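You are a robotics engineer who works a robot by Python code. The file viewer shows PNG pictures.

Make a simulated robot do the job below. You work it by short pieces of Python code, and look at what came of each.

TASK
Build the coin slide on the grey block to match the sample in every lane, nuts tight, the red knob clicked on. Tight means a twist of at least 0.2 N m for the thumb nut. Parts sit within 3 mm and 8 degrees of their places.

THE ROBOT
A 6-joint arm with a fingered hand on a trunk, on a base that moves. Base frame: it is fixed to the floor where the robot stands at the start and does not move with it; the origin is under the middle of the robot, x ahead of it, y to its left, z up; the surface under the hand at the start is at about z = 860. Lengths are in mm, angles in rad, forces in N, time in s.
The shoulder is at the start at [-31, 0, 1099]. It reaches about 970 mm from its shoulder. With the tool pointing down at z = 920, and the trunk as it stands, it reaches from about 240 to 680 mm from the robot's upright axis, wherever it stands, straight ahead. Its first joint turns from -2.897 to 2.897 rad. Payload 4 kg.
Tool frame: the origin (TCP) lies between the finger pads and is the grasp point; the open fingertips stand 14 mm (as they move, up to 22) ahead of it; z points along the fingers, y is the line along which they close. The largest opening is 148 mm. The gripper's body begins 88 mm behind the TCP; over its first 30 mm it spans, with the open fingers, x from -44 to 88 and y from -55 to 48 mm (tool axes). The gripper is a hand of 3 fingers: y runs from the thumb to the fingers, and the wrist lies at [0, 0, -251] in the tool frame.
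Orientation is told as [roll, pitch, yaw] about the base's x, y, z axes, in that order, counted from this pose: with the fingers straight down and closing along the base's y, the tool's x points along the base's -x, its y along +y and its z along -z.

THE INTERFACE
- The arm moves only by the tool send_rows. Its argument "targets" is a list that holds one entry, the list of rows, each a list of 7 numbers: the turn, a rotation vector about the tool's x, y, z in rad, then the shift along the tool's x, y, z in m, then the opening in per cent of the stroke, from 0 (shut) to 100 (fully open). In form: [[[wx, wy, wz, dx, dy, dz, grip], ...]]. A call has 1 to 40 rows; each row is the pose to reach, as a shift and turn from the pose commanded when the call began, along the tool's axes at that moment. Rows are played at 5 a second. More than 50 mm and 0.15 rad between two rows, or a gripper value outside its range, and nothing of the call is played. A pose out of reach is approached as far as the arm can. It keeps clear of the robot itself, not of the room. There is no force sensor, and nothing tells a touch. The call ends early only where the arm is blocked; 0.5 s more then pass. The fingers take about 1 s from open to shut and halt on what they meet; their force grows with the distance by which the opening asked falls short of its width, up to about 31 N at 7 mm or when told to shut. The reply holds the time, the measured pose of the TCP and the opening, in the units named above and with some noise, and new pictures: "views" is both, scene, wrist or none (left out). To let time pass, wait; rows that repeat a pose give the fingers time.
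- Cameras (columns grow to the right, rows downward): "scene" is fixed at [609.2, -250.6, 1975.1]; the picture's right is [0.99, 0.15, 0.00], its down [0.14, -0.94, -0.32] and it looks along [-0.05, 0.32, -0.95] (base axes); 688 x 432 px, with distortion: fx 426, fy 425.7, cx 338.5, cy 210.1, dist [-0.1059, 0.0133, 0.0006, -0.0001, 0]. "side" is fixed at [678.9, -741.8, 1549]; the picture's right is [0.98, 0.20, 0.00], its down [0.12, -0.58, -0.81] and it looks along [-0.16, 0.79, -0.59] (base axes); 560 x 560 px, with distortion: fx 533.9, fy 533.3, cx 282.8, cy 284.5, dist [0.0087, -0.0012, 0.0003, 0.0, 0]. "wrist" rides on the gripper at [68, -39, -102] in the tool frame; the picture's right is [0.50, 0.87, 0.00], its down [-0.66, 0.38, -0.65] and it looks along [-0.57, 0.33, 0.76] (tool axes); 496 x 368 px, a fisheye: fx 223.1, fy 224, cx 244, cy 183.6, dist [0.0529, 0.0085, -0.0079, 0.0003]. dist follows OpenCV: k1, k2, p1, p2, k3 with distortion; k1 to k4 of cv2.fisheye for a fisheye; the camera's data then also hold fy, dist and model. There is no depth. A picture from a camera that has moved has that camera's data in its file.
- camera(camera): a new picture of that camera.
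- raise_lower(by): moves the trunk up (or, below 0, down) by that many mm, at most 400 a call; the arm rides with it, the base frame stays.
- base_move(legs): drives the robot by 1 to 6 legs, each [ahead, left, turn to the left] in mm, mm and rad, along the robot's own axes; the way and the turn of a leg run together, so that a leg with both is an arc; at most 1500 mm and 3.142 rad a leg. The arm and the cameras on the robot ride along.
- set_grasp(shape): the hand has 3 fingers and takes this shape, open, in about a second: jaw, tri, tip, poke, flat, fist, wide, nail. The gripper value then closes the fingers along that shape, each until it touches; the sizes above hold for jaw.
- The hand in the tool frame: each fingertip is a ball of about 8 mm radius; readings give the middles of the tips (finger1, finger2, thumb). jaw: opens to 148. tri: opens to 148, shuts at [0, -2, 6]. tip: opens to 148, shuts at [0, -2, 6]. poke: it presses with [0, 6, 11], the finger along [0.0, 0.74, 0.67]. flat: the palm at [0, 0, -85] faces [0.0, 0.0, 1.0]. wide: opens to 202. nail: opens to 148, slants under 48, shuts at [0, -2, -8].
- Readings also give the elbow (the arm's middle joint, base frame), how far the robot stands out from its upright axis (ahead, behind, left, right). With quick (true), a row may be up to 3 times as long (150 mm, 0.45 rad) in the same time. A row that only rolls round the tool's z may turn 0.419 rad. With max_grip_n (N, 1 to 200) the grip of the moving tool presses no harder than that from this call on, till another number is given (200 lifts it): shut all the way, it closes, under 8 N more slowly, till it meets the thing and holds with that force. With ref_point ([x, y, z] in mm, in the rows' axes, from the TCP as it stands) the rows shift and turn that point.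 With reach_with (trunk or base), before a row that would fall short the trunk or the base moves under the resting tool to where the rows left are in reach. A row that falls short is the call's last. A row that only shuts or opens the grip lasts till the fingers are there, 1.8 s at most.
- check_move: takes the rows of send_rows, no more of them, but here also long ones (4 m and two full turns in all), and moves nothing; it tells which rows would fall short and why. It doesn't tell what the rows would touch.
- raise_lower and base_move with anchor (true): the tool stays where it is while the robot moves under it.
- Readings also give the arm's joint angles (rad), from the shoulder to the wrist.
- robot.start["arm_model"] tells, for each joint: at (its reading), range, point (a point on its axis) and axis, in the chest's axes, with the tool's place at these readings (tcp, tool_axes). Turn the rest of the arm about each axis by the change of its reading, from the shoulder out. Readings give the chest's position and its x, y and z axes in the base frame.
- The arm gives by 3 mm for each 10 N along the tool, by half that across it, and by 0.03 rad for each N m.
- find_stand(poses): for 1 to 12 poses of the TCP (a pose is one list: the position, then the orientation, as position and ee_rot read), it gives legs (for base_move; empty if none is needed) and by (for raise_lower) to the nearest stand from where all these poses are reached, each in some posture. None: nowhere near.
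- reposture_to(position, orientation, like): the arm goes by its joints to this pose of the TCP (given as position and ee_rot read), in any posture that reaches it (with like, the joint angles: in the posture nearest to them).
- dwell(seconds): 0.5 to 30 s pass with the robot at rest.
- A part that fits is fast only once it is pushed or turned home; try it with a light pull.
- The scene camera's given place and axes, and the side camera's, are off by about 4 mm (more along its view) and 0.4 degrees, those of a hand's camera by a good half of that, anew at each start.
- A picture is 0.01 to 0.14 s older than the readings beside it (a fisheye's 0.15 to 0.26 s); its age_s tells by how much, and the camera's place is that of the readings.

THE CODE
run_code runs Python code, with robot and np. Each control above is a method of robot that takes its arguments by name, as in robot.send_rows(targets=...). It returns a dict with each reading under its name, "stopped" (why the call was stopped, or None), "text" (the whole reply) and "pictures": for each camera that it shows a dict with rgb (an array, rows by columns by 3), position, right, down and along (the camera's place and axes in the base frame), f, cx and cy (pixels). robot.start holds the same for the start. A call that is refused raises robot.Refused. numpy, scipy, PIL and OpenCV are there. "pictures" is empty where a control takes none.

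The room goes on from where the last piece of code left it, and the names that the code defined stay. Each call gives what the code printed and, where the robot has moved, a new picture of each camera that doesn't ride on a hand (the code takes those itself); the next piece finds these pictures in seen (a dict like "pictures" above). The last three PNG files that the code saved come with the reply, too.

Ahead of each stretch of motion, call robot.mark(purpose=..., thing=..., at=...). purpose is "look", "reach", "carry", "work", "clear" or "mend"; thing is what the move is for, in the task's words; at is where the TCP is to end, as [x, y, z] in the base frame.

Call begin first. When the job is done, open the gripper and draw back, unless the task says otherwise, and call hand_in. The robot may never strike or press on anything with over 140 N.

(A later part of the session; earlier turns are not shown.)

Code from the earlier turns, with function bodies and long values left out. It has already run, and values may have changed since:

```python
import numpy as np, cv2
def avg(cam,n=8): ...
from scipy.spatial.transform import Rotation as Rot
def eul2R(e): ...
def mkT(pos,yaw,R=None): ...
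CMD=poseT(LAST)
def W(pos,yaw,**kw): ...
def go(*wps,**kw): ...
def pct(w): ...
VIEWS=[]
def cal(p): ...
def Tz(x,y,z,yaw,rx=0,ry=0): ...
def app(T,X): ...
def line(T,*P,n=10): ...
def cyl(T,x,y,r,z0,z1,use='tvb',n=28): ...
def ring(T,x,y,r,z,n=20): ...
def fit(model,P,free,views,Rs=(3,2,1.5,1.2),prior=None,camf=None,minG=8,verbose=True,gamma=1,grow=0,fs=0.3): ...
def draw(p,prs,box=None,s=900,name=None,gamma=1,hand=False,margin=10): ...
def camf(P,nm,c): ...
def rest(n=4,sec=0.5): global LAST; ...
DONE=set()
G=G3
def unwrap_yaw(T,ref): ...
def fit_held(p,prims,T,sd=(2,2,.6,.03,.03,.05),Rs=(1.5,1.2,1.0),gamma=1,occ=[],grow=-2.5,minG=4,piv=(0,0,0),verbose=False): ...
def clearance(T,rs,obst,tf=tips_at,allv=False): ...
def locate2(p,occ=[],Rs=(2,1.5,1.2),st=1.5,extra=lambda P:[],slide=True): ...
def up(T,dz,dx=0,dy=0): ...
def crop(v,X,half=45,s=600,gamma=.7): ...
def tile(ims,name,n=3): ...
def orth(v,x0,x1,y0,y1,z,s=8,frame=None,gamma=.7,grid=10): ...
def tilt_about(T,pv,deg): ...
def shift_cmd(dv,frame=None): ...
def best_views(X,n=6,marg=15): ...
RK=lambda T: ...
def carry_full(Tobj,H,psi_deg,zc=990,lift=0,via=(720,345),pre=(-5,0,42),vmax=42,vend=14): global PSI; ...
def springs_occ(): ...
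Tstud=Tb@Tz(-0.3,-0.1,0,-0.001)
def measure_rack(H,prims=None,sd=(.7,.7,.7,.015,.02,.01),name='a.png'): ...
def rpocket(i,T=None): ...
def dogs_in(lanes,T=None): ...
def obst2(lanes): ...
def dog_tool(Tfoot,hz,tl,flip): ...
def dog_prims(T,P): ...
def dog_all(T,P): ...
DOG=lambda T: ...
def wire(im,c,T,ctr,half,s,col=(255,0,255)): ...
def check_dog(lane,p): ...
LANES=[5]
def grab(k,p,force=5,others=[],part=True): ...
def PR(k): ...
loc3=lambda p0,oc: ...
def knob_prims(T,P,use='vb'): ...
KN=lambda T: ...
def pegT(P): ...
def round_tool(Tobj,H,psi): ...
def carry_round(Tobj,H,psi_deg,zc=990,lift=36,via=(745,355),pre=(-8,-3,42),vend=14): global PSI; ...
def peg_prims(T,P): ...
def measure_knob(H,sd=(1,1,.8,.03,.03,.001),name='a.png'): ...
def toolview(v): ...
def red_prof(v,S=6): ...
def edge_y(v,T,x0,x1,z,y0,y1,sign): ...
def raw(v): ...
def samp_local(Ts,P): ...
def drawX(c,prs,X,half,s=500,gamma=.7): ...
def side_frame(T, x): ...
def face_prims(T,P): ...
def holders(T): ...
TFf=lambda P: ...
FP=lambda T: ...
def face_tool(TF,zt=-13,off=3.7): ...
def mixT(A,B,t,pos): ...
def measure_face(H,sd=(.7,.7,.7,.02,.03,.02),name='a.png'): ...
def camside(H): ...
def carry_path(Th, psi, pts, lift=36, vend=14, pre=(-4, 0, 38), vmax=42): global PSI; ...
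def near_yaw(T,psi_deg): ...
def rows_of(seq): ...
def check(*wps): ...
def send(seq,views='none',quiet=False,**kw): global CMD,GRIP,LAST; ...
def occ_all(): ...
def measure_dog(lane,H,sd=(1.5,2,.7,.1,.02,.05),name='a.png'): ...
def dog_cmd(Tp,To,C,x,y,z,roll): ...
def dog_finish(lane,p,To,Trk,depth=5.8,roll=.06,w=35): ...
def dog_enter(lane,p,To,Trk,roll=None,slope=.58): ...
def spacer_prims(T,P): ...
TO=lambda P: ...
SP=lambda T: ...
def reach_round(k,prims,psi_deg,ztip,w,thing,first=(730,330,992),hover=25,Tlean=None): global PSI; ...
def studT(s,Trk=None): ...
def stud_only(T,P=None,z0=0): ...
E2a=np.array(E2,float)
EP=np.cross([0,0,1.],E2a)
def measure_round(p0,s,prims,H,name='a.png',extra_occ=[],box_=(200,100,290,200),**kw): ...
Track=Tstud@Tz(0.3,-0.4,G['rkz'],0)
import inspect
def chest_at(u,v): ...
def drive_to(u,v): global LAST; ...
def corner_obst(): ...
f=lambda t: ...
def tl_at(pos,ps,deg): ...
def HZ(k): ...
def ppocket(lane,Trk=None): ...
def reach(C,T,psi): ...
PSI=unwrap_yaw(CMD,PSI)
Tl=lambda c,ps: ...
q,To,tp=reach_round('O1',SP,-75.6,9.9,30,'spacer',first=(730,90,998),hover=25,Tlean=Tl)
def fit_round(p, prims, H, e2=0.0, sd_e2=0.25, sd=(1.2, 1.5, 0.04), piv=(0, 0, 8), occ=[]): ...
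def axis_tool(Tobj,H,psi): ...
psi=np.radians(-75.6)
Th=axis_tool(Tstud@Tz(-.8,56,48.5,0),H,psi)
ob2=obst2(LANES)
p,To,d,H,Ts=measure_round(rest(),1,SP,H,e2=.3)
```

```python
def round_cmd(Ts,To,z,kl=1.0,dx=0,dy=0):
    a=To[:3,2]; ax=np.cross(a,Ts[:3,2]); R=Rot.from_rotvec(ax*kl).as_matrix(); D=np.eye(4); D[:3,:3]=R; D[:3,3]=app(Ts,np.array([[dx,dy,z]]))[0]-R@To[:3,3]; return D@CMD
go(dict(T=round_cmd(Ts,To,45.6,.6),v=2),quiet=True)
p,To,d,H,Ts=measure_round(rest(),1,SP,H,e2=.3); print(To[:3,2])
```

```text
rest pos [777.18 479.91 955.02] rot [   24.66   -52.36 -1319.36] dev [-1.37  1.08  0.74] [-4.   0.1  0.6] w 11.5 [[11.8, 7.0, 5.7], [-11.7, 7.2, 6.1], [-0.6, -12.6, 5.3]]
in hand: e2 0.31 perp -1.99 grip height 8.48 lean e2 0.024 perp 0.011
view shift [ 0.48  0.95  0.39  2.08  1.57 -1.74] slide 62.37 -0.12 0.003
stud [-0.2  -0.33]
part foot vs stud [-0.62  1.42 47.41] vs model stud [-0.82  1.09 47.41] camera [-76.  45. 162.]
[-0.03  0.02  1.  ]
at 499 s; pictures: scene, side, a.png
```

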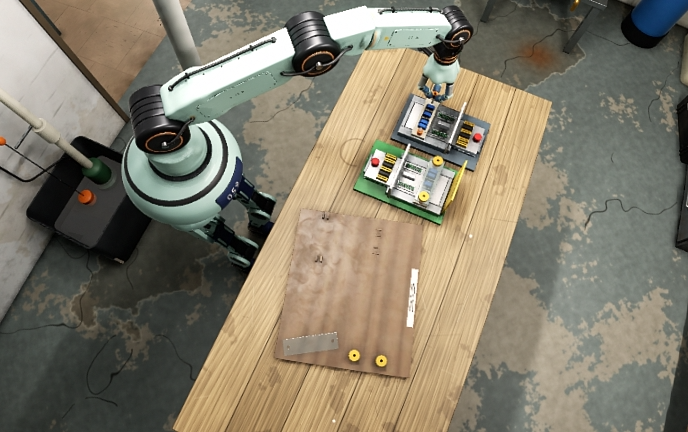

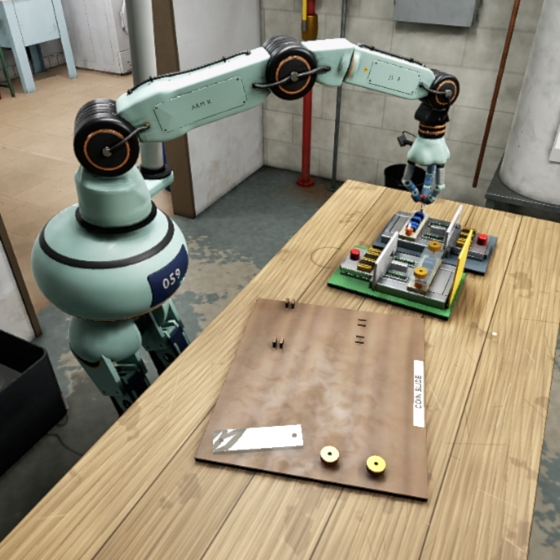

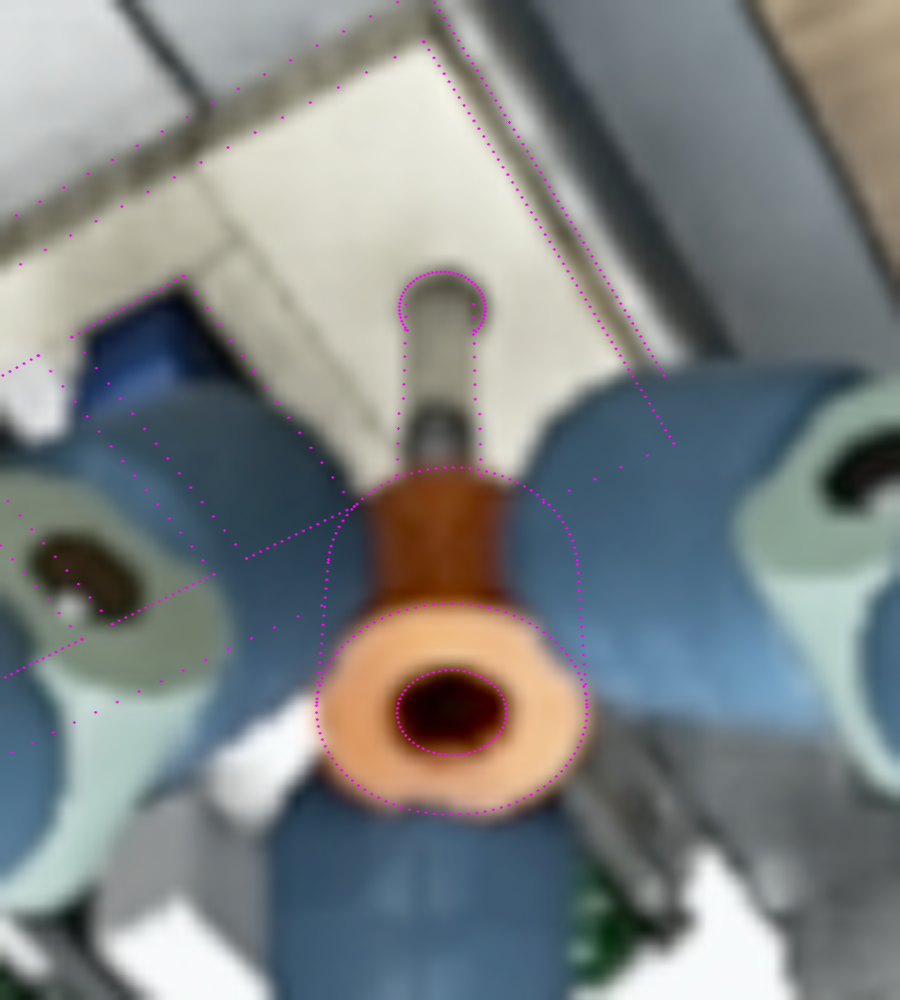

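```python
go(dict(T=shift_cmd([.55,-1.25,-1.8]),v=2),quiet=True)
p,To,d,H2,Ts=measure_round(rest(),1,SP,H,e2=.3); print(To[:3,2])
```

```text
rest pos [778.93 478.33 953.33] rot [   24.92   -52.76 -1319.04] dev [0.18 0.85 0.86] [-4.3 -0.3  0.9] w 12.1 [[12.4, 8.3, 5.7], [-11.7, 7.2, 6.1], [-0.6, -12.6, 5.3]]
in hand: e2 0.32 perp -2.03 grip height 7.94 lean e2 0.018 perp 0.009
view shift [-0.04  0.26  0.45  1.99  1.8  -1.86] slide 62.41 -0.25 0.0029
stud [-0.14 -0.27]
part foot vs stud [ 1.16 -0.49 46.33] vs model stud [ 1.02 -0.76 46.33] camera [-75.  43. 161.]
[-0.03  0.02  1.  ]
at 500 s; pictures: scene, side, a.png
```

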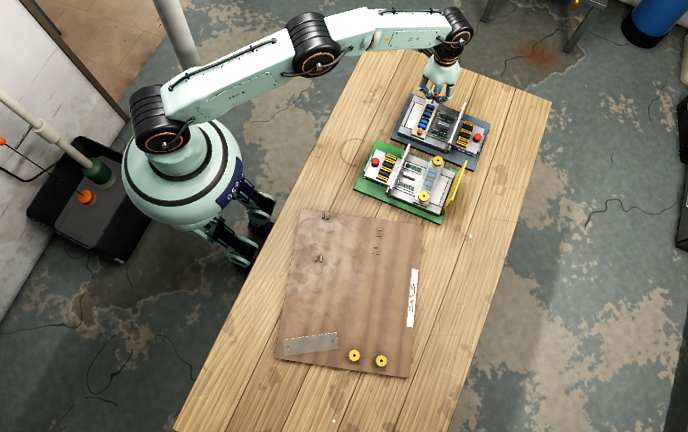

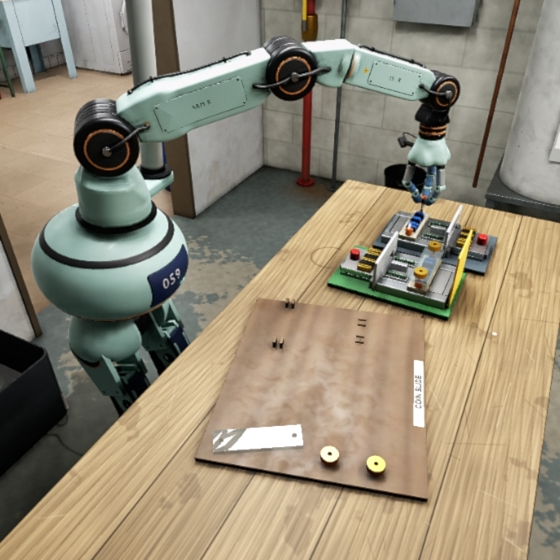

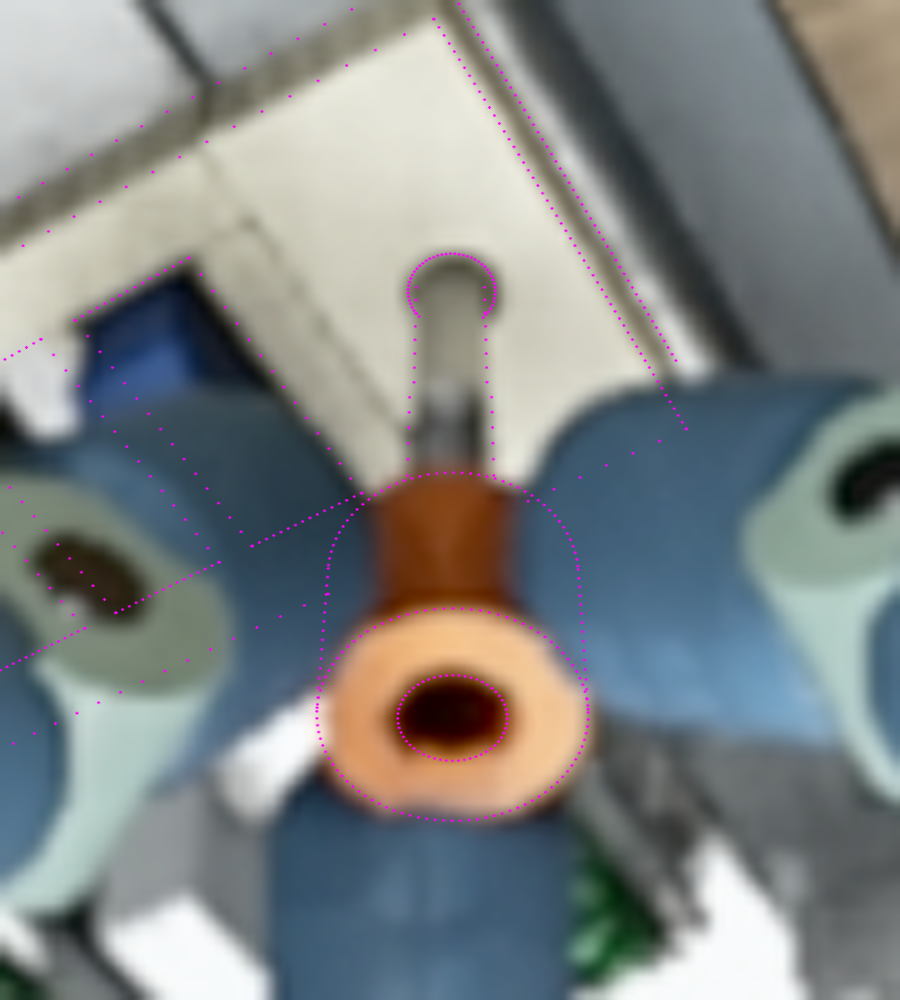

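```python
go(dict(T=shift_cmd([-.5,.2,-.4]),v=1.5),dict(T=shift_cmd([-.55,.2,-5.5]),v=1.3),quiet=True)
p,To,d,H2,Ts=measure_round(rest(),1,SP,H,e2=.3); print(To[:3,2])
```

```text
rest pos [778.36 477.97 947.26] rot [   25.37   -52.78 -1320.71] dev [0.09 0.16 0.29] [-4.2 -0.7 -0.7] w 11.6 [[13.7, 8.2, 6.4], [-12.0, 7.2, 6.3], [0.1, -11.2, 5.2]]
in hand: e2 0.31 perp -2.53 grip height 8.29 lean e2 0.039 perp 0.000
view shift [-0.34  0.73  0.62  2.35  1.82 -1.16] slide 62.39 -0.03 0.0033
stud [-0.16 -0.21]
part foot vs stud [ 0.39 -0.22 40.07] vs model stud [ 0.22 -0.43 40.07] camera [-76.  43. 155.]
[-0.01  0.01  1.  ]
at 502 s; pictures: scene, side, a.png
```

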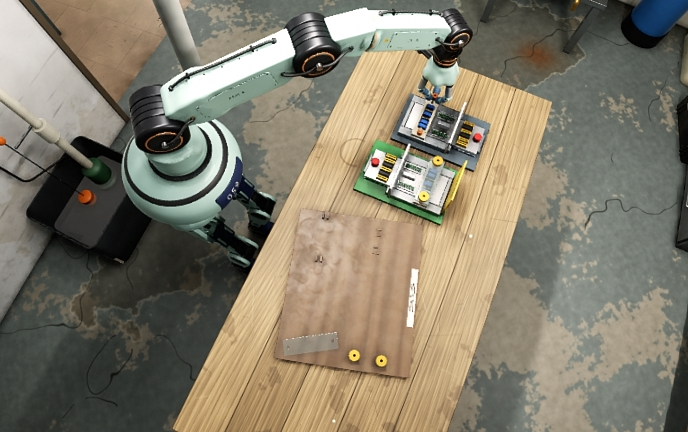

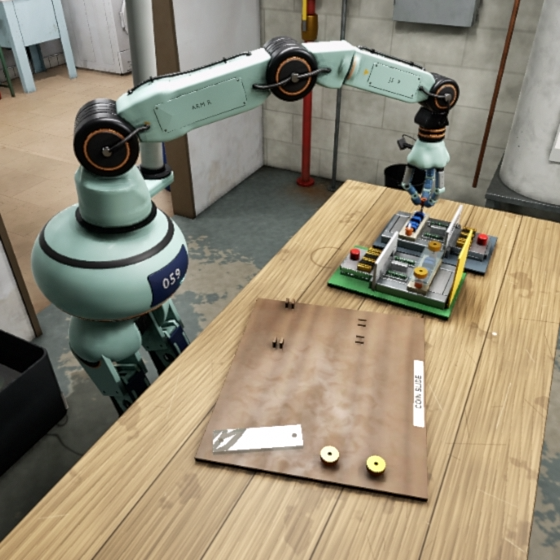

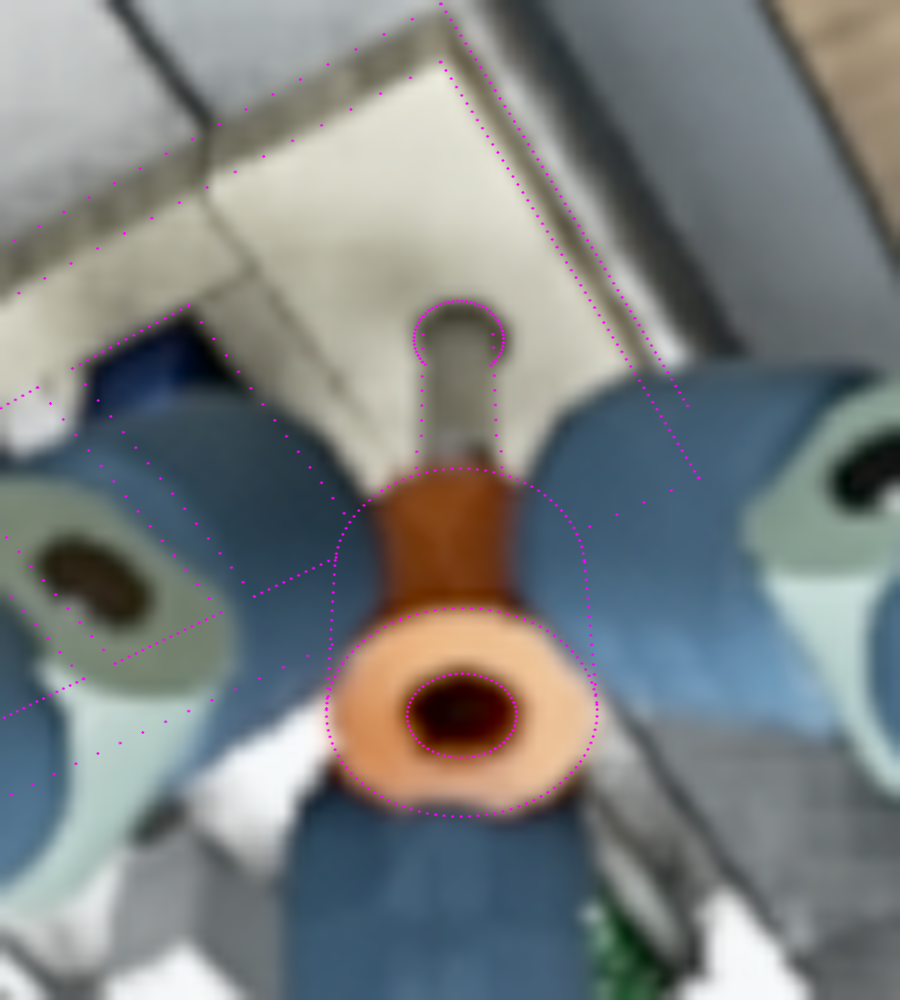

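```python
go(dict(T=shift_cmd([-.1,.2,-18.8]),v=4),quiet=True)
p=rest(); H2=fit_round(p,SP,H2,e2=.3); To=p['T']@H2; dd=(np.linalg.inv(Tstud@Tz(0,56,0,0))@To)[:3,3]; print(dd)
draw(cal(p),SP(To)+RK(Track),(180,90,310,220),700,'b.png',gamma=.7)
assert dd[2]<24.5
robot.mark(purpose='clear',thing='spacer',at=(CMD[:3,3]+[0,0,58]).tolist())
send([(up(CMD,.8),pct(23))],quiet=True); y0=unwrap_yaw(CMD,PSI)
go(dict(T=up(CMD,22),v=10,b=6),W(CMD[:3,3]+[-4,-6,58],y0,v=20),quiet=True)
p=rest(); p,u=locate2(p,occ_all(),extra=lambda P:RK(Track))
draw(cal(p),SP(Tstud@Tz(0,56,11.3,0))+RK(Track)+dogs_in(LANES),(170,50,300,180),900,'a.png',gamma=.7)
```

```text
rest pos [777.04 477.91 927.23] rot [   25.14   -52.03 -1320.06] dev [-1.18 -0.12 -0.94] [-3.6 -0.3 -0.1] w 11.9 [[13.6, 8.6, 5.8], [-12.0, 6.8, 6.2], [0.1, -11.2, 5.2]]
in hand: e2 0.33 perp -2.39 grip height 8.12 lean e2 0.042 perp -0.006
[-0.59 -1.63 19.6 ]
rest pos [774.99 469.27 985.36] rot [    2.52    -2.87 -1317.29] dev [ 0.77 -2.76 -1.62] [-2.1 -3.2  2.7] w 23.2 [[17.1, 9.5, 6.3], [-17.5, 9.7, 6.1], [0.0, -19.3, 5.7]]
view shift [-0.3   1.79  0.93  2.08  2.92 -1.93] slide 62.48 0.39 0.0033
at 508 s; pictures: scene, side, b.png, a.png
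```

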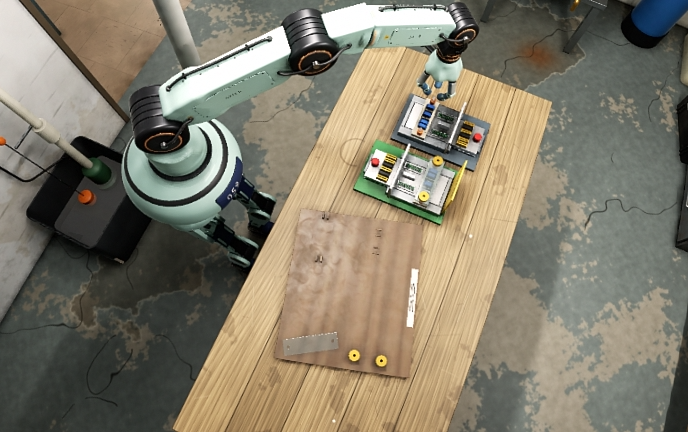

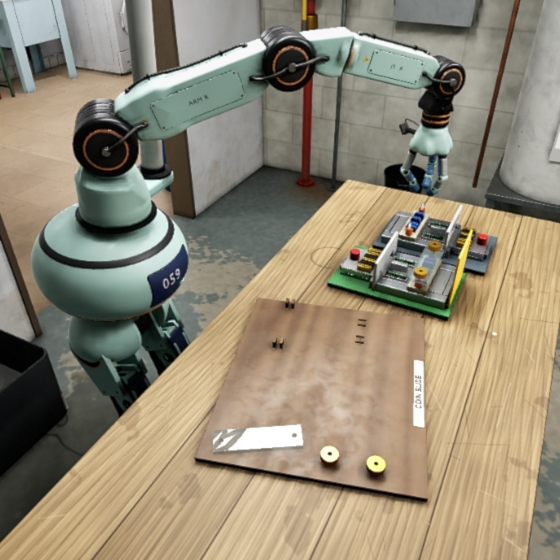

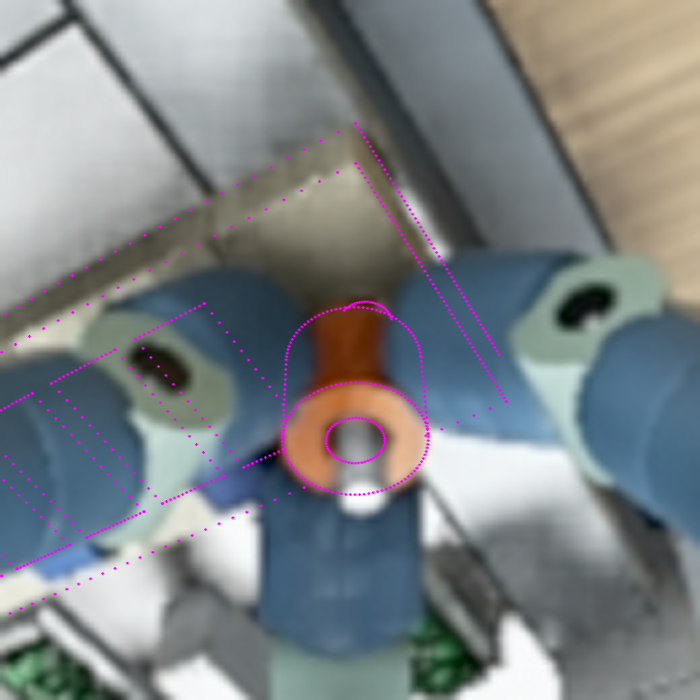

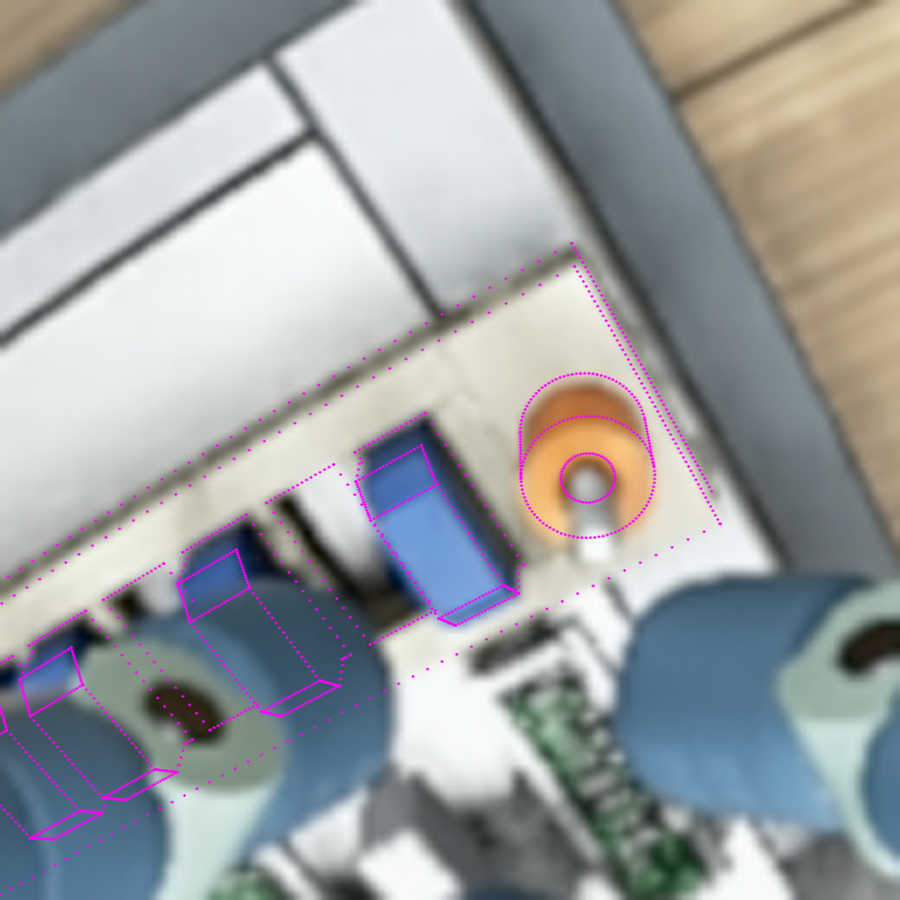

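```python
DONE.add('O1')
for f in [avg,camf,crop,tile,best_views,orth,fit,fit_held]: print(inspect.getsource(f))
print([k_ for k_ in G if k_[0] in 'csv' ][:80]); print(len(VIEWS))
```

```text
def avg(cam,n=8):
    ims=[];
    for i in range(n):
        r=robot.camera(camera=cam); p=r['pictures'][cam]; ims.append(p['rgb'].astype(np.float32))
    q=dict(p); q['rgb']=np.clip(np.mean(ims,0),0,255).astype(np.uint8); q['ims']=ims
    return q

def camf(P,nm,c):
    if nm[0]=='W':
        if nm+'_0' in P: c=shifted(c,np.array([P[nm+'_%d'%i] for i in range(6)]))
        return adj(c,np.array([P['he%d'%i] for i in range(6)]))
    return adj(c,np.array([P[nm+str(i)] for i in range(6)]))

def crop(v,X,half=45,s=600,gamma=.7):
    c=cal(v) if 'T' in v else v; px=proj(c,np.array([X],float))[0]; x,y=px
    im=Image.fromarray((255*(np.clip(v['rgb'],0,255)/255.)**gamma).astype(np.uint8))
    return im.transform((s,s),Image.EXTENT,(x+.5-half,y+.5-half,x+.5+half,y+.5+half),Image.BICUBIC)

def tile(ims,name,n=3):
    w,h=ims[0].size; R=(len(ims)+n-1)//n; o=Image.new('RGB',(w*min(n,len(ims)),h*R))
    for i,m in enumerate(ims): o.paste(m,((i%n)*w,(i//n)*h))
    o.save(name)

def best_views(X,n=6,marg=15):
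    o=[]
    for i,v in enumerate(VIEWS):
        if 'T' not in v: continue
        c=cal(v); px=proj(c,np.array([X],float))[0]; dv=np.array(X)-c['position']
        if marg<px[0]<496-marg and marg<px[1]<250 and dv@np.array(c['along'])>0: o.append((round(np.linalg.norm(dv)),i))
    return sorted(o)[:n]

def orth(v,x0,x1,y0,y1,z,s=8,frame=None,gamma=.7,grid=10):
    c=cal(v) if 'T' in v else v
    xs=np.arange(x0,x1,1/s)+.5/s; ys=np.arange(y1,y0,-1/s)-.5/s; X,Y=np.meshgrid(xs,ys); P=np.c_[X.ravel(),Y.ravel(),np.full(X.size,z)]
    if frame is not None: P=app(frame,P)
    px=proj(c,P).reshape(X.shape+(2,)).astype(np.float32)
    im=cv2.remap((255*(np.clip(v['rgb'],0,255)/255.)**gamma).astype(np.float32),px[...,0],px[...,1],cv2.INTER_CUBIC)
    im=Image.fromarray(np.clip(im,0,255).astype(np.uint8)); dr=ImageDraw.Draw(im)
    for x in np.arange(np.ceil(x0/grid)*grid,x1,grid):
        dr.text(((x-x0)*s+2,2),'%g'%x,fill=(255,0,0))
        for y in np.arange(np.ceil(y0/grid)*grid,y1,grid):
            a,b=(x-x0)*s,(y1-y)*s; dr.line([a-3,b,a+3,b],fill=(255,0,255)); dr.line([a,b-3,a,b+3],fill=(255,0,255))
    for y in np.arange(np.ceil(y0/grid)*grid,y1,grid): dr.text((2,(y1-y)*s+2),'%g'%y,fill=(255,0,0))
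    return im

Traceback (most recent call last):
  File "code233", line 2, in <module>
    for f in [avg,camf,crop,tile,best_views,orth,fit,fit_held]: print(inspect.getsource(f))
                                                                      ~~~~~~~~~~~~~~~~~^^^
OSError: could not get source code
at 508 s; pictures: none, as the robot has not moved
```

```python
print(list(G.keys())); print(len(VIEWS))
S_=avg('scene',10); D_=avg('side',10); cS=camf(G,'S',S_); cD=camf(G,'D',D_)
Xc=[536.5,-240.5,876]
ims=[crop(cS,Xc,38,700,.8),crop(cD,Xc,55,700,.8)]
tile(ims,'a.png',2)
print(best_views(Xc,10,5))
Xs=[820,215,930]
print(best_views(Xs,14,5))
```

```text
(model, P, free, views, Rs=(3, 2, 1.5, 1.2), prior=None, camf=None, minG=8, verbose=True, gamma=1, grow=0, fs=0.3)
['sx', 'sy', 'sz', 'sa', 'sL', 'sW', 'sH', 'fx', 'fH', 'kx', 'px', 'pL', 'pW', 'pp', 'rx', 'ry', 'rz', 'ra', 'rW', 'rL', 'rH', 'stud', 'rr', 'qx', 'qL', 'qW', 'mx', 'my', 'mz', 'ma', 'mL', 'mW', 'n1x', 'n1y', 'n2x', 'n2y', 'nz', 'nr', 'gx', 'gy', 'gz', 'ga', 'gL', 'gW', 'Sn1x', 'Sn1y', 'Sn2x', 'Sn2y', 'Snz', 'bx', 'by', 'ba', 'he0', 'S0', 'D0', 'he1', 'S1', 'D1', 'he2', 'S2', 'D2', 'he3', 'S3', 'D3', 'he4', 'S4', 'D4', 'he5', 'S5', 'D5', 'bz', 'bzb', 'bzf', 'bxb', 'bxi', 'bxr', 'bwi', 'bwo', 'bxp', 'bpt', 'bxf', 'blt', 'blw', 'bzl', 'bzs', 'bpx0', 'bpx1', 'bpw', 'Sx', 'Sy', 'Sa', 'Ssx', 'iL', 'iW', 'iH', 'kr', 'kH', 'Sfx', 'fT', 'fW', 'Sfz', 'Scz', 'Snz2', 'W0_0', 'W0_1', 'W0_2', 'W0_3', 'W0_4', 'W0_5', 'W1_0', 'W1_1', 'W1_2', 'W1_3', 'W1_4', 'W1_5', 'W2_0', 'W2_1', 'W2_2', 'W2_3', 'W2_4', 'W2_5', 'W3_0', 'W3_1', 'W3_2', 'W3_3', 'W3_4', 'W3_5', 'W4_0', 'W4_1', 'W4_2', 'W4_3', 'W4_4', 'W4_5', 'fL', 'fWd', 'tx', 'ty', 'tL', 'tW', 'tt', 'tH', 'W5_0', 'W5_1', 'W5_2', 'W5_3', 'W5_4', 'W5_5', 'W7_0', 'W7_1', 'W7_2',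 'W7_3', 'W7_4', 'W7_5', 'W13_0', 'W13_1', 'W13_2', 'W13_3', 'W13_4', 'W13_5', 'W14_0', 'W14_1', 'W14_2', 'W14_3', 'W14_4', 'W14_5', 's2x', 's2y', 's2a', 'bwg', 'B1x', 'B1y', 'B1a', 'B1z', 'B2x', 'B2y', 'B2a', 'B2z', 'B3x', 'B3y', 'B3a', 'B3z', 'B4x', 'B4y', 'B4a', 'B4z', 'K1x', 'K1y', 'K1a', 'K1z', 'K2x', 'K2y', 'K2a', 'K2z', 'D1x', 'D1y', 'D1a', 'D1z', 'D2x', 'D2y', 'D2a', 'D2z', 'D3x', 'D3y', 'D3a', 'D3z', 'D4x', 'D4y', 'D4a', 'D4z', 'dL', 'dW', 'dH', 'dC', 'dD', 'Fx', 'Fy', 'Fz', 'Fa', 'fHt', 'C1x', 'C1y', 'C1a', 'C2x', 'C2y', 'C2a', 'Rx', 'Ry', 'Rz', 'O1x', 'O1y', 'O1z', 'O2x', 'O2y', 'O2z', 'W15_0', 'W15_1', 'W15_2', 'W15_3', 'W15_4', 'W15_5', 'W17_0', 'W17_1', 'W17_2', 'W17_3', 'W17_4', 'W17_5', 'sF', 'sB', 'pgr', 'pgH', 'C1z', 'C2z', 'rstud', 'qp', 'rkz', 'kR', 'kHt', 'kC', 'pgc', 'pgy', 'fB', 'fI', 'Fp', 'oR', 'oH', 'or_']
160
[(198, 21), (199, 22), (202, 102), (209, 127), (212, 120), (219, 20), (228, 23), (232, 101), (318, 58), (334, 57)]
[(170, 36), (225, 140), (233, 7), (236, 139), (238, 110), (240, 10), (240, 138), (241, 136), (241, 137), (243, 16), (244, 9), (246, 135), (247, 15), (256, 12)]
at 508 s; pictures: a.png
```

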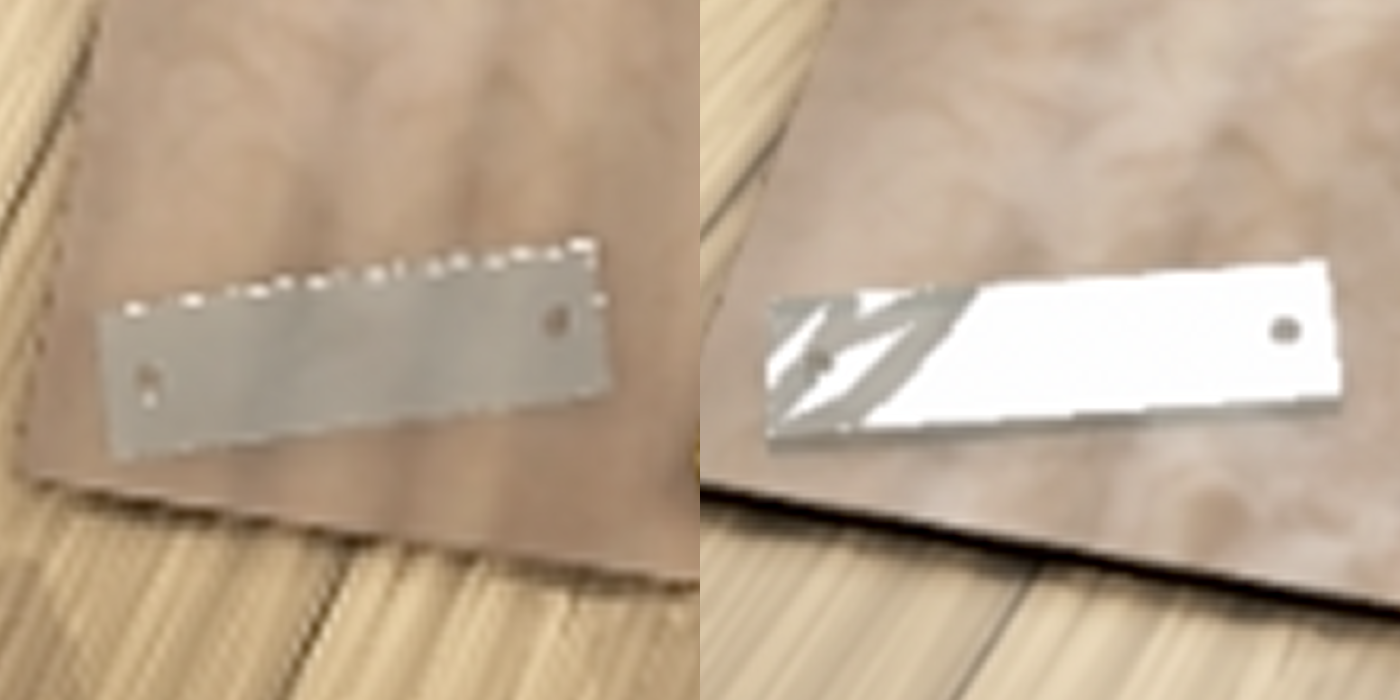

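```python
ims=[crop(VIEWS[i],Xc,80,500,.8) for i in(21,22,102,127,120,101)]; tile(ims,'a.png',3)
print({k_:round(float(G[k_]),2) for k_ in['Sx','Sy','Sa','Sn1x','Sn1y','Sn2x','Sn2y','Snz','Scz','Snz2','bz','mz','nz']})
Ts_=Tz(G['Sx'],G['Sy'],G['bz'],G['Sa'])
for s in(1,-1):
    X=app(Ts_,np.array([[0,56*s,35.]]))[0]; bv=best_views(X,8,12); print(X,bv)
    tile([crop(VIEWS[i],X,32,380,.7) for _,i in bv],'b.png' if s==1 else 'c.png',4)
```

```text
{'Sx': 788.32, 'Sy': 221.66, 'Sa': 2.87, 'Sn1x': 778.34, 'Sn1y': 167.57, 'Sn2x': 809.7, 'Sn2y': 275.78, 'Snz': 934.91, 'Scz': 28.0, 'Snz2': 50.78, 'bz': 893.53, 'mz': 869.42, 'nz': 883.53}
[773.42 167.68 928.53] [(247, 138), (249, 136), (249, 137), (255, 135), (261, 28), (266, 141), (279, 19), (325, 18)]
[803.21 275.65 928.53] [(91, 39), (130, 36), (178, 6), (179, 103), (180, 11), (183, 140), (184, 10), (185, 7)]
at 508 s; pictures: a.png, b.png, c.png
```

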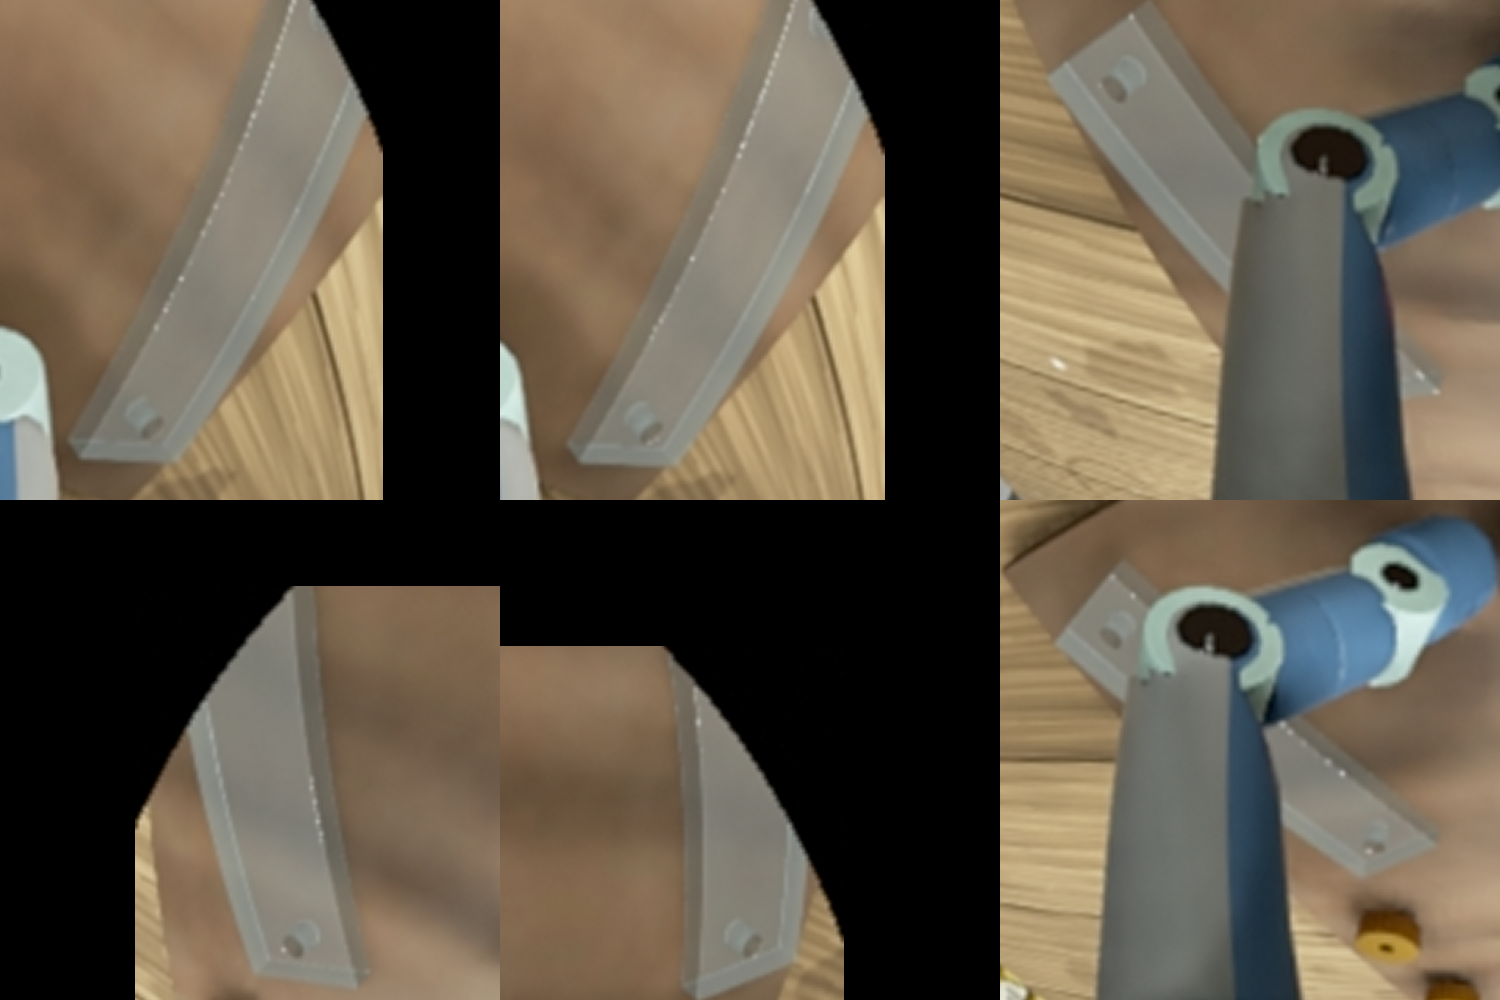

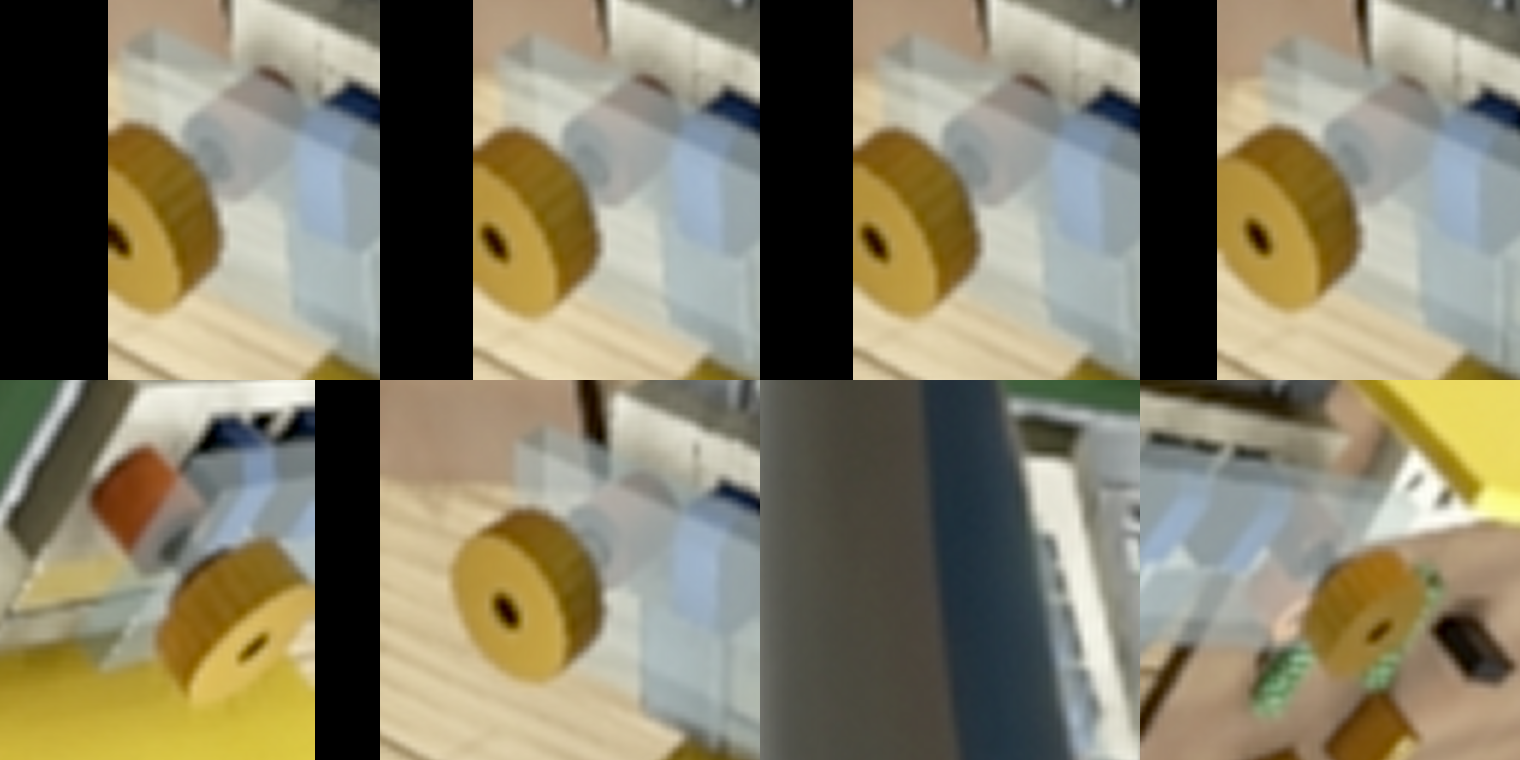

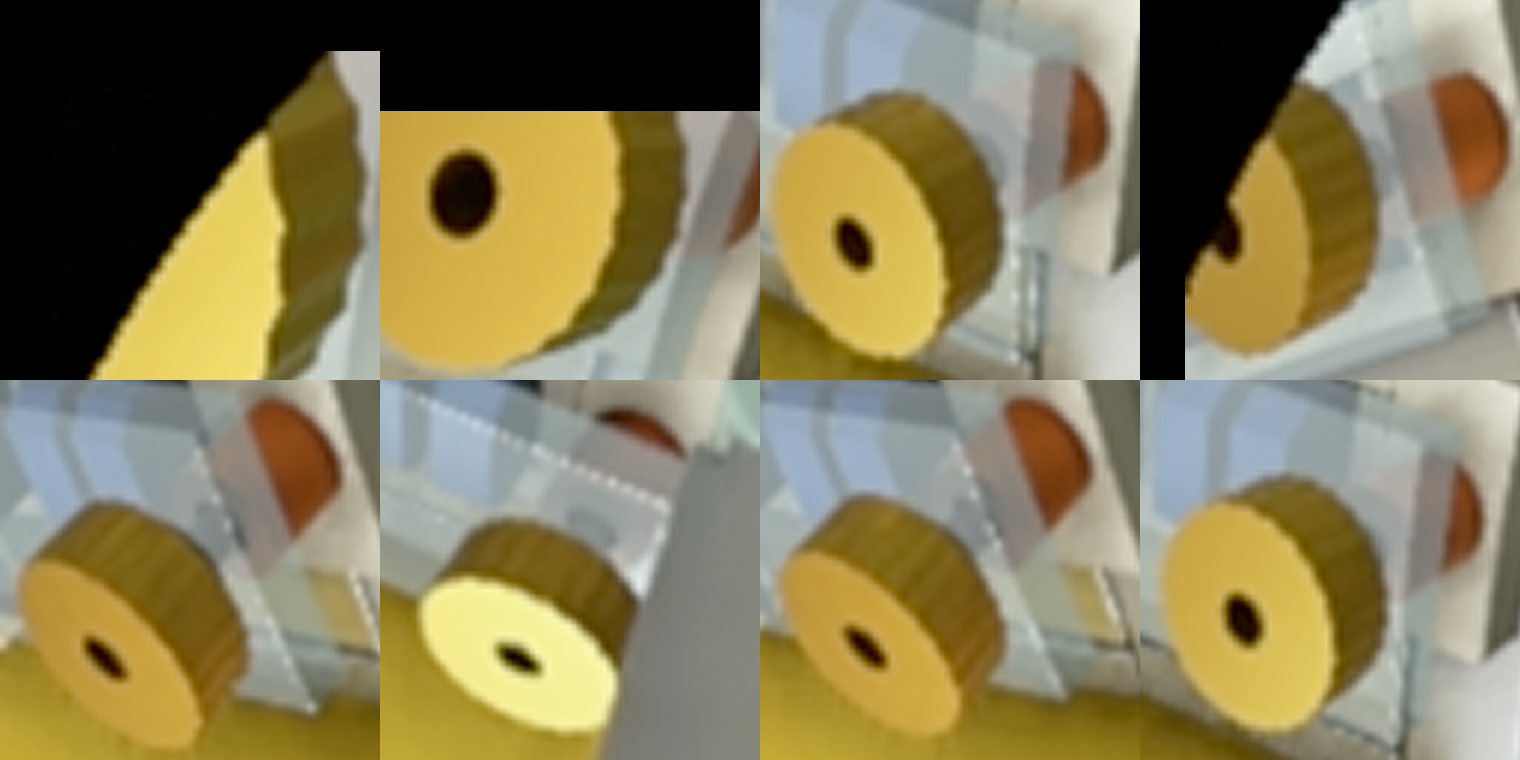

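```python
G.update(vx=536.5,vy=-240.5,vz=869.5,va=np.arctan2(31,107)-np.pi/2,vL=134.,vW=36.,vT=9.,vr=3.5)
def cover_prims(T,P,allv=True,holes=True):
    w,l,t=P['vW']/2,P['vL']/2,P['vT']; o=[]
    for z in(0,t):
        for s in(-1,1): o+=[line(T,(s*w,-l,z),(s*w,l,z),n=22),line(T,(-w,s*l,z),(w,s*l,z),n=8)]
    if holes:
        for s in(-1,1): o+=[ring(T,0,s*56,P['vr'],t,10),ring(T,0,s*56,P['vr'],0,10)]
    return o
def Tcov(P): return Tz(P['vx'],P['vy'],P['vz'],P['va'])
vs={'W%d'%(100+i):cal(VIEWS[i]) for i in(21,22,102,127,120,101)}
tile([drawX(c,cover_prims(Tcov(G),G),Xc,70,500,.8) for c in list(vs.values())[:4]]+[drawX(cS,cover_prims(Tcov(G),G),Xc,36,500,.8),drawX(cD,cover_prims(Tcov(G),G),Xc,52,500,.8)],'a.png',3)
```

```text
at 508 s; pictures: a.png
```

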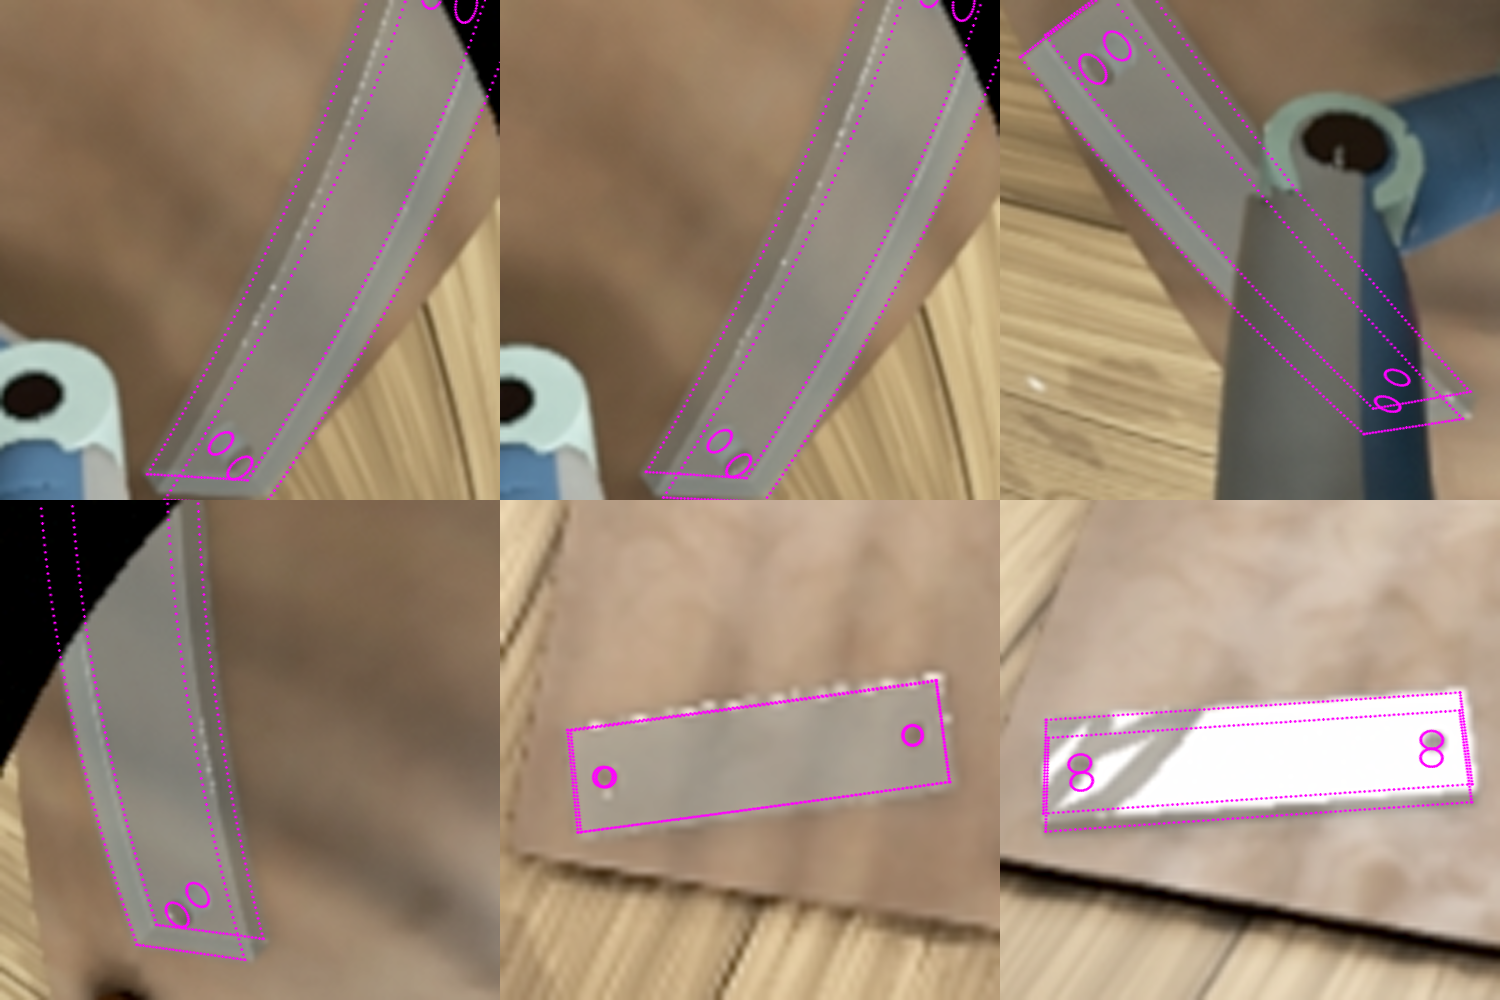

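```python
def cover_sil(T,P,cam,holes=True,inner=False):
    w,l,t=P['vW']/2,P['vL']/2,P['vT']; c=app(np.linalg.inv(T),np.array([cam],float))[0]; o=[]
    for s in(-1,1):
        z=0 if s*c[0]>w else t; o.append(line(T,(s*w,-l,z),(s*w,l,z),n=26))
        z=0 if s*c[1]>l else t; o.append(line(T,(-w,s*l,z),(w,s*l,z),n=10))
        if holes: o.append(ring(T,0,s*56,P['vr'],t,10))
    return o
vs2=dict(vs); vs2.update(S=S_,D=D_)
def camf2(P,nm,c): return c if nm[0]=='W' else camf(P,nm,c)
campos={k_:camf2(G,k_,c)['position'] for k_,c in vs2.items()}
P=dict(G); P.update(vT=8.,vW=38.,vL=133.)
P=fit(lambda P,nm:cover_sil(Tcov(P),P,campos[nm]),P,dict(vx=2,vy=2,va=.02,vL=3,vW=3,vT=2,vz=.3,vr=.3),vs2,Rs=(2,1.5,1.2,1),camf=camf2,minG=2,gamma=.8)
print({k_:round(float(P[k_]),3) for k_ in['vx','vy','vz','va','vL','vW','vT','vr']})
tile([drawX(c,cover_prims(Tcov(P),P),Xc,70,500,.8) for c in list(vs.values())[:4]]+[drawX(cS,cover_prims(Tcov(P),P),Xc,36,500,.8),drawX(cD,cover_prims(Tcov(P),P),Xc,52,500,.8)],'a.png',3)
```

```text
vx=537.16(0.09) vy=-240.32(0.09) va=-1.2881(0.0017) vL=136.53(0.24) vW=40.13(0.26) vT=7.32(0.22) vz=869.6471(0.1641) vr=3.3911(0.1008)
   W121:61/0.25 W122:64/0.13 W202:34/0.12 W227:52/0.16 W220:18/0.13 W201:60/0.11 S:92/0.19 D:88/0.16
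{'vx': 537.155, 'vy': -240.317, 'vz': 869.647, 'va': -1.288, 'vL': 136.526, 'vW': 40.133, 'vT': 7.322, 'vr': 3.391}
at 508 s; pictures: a.png
```

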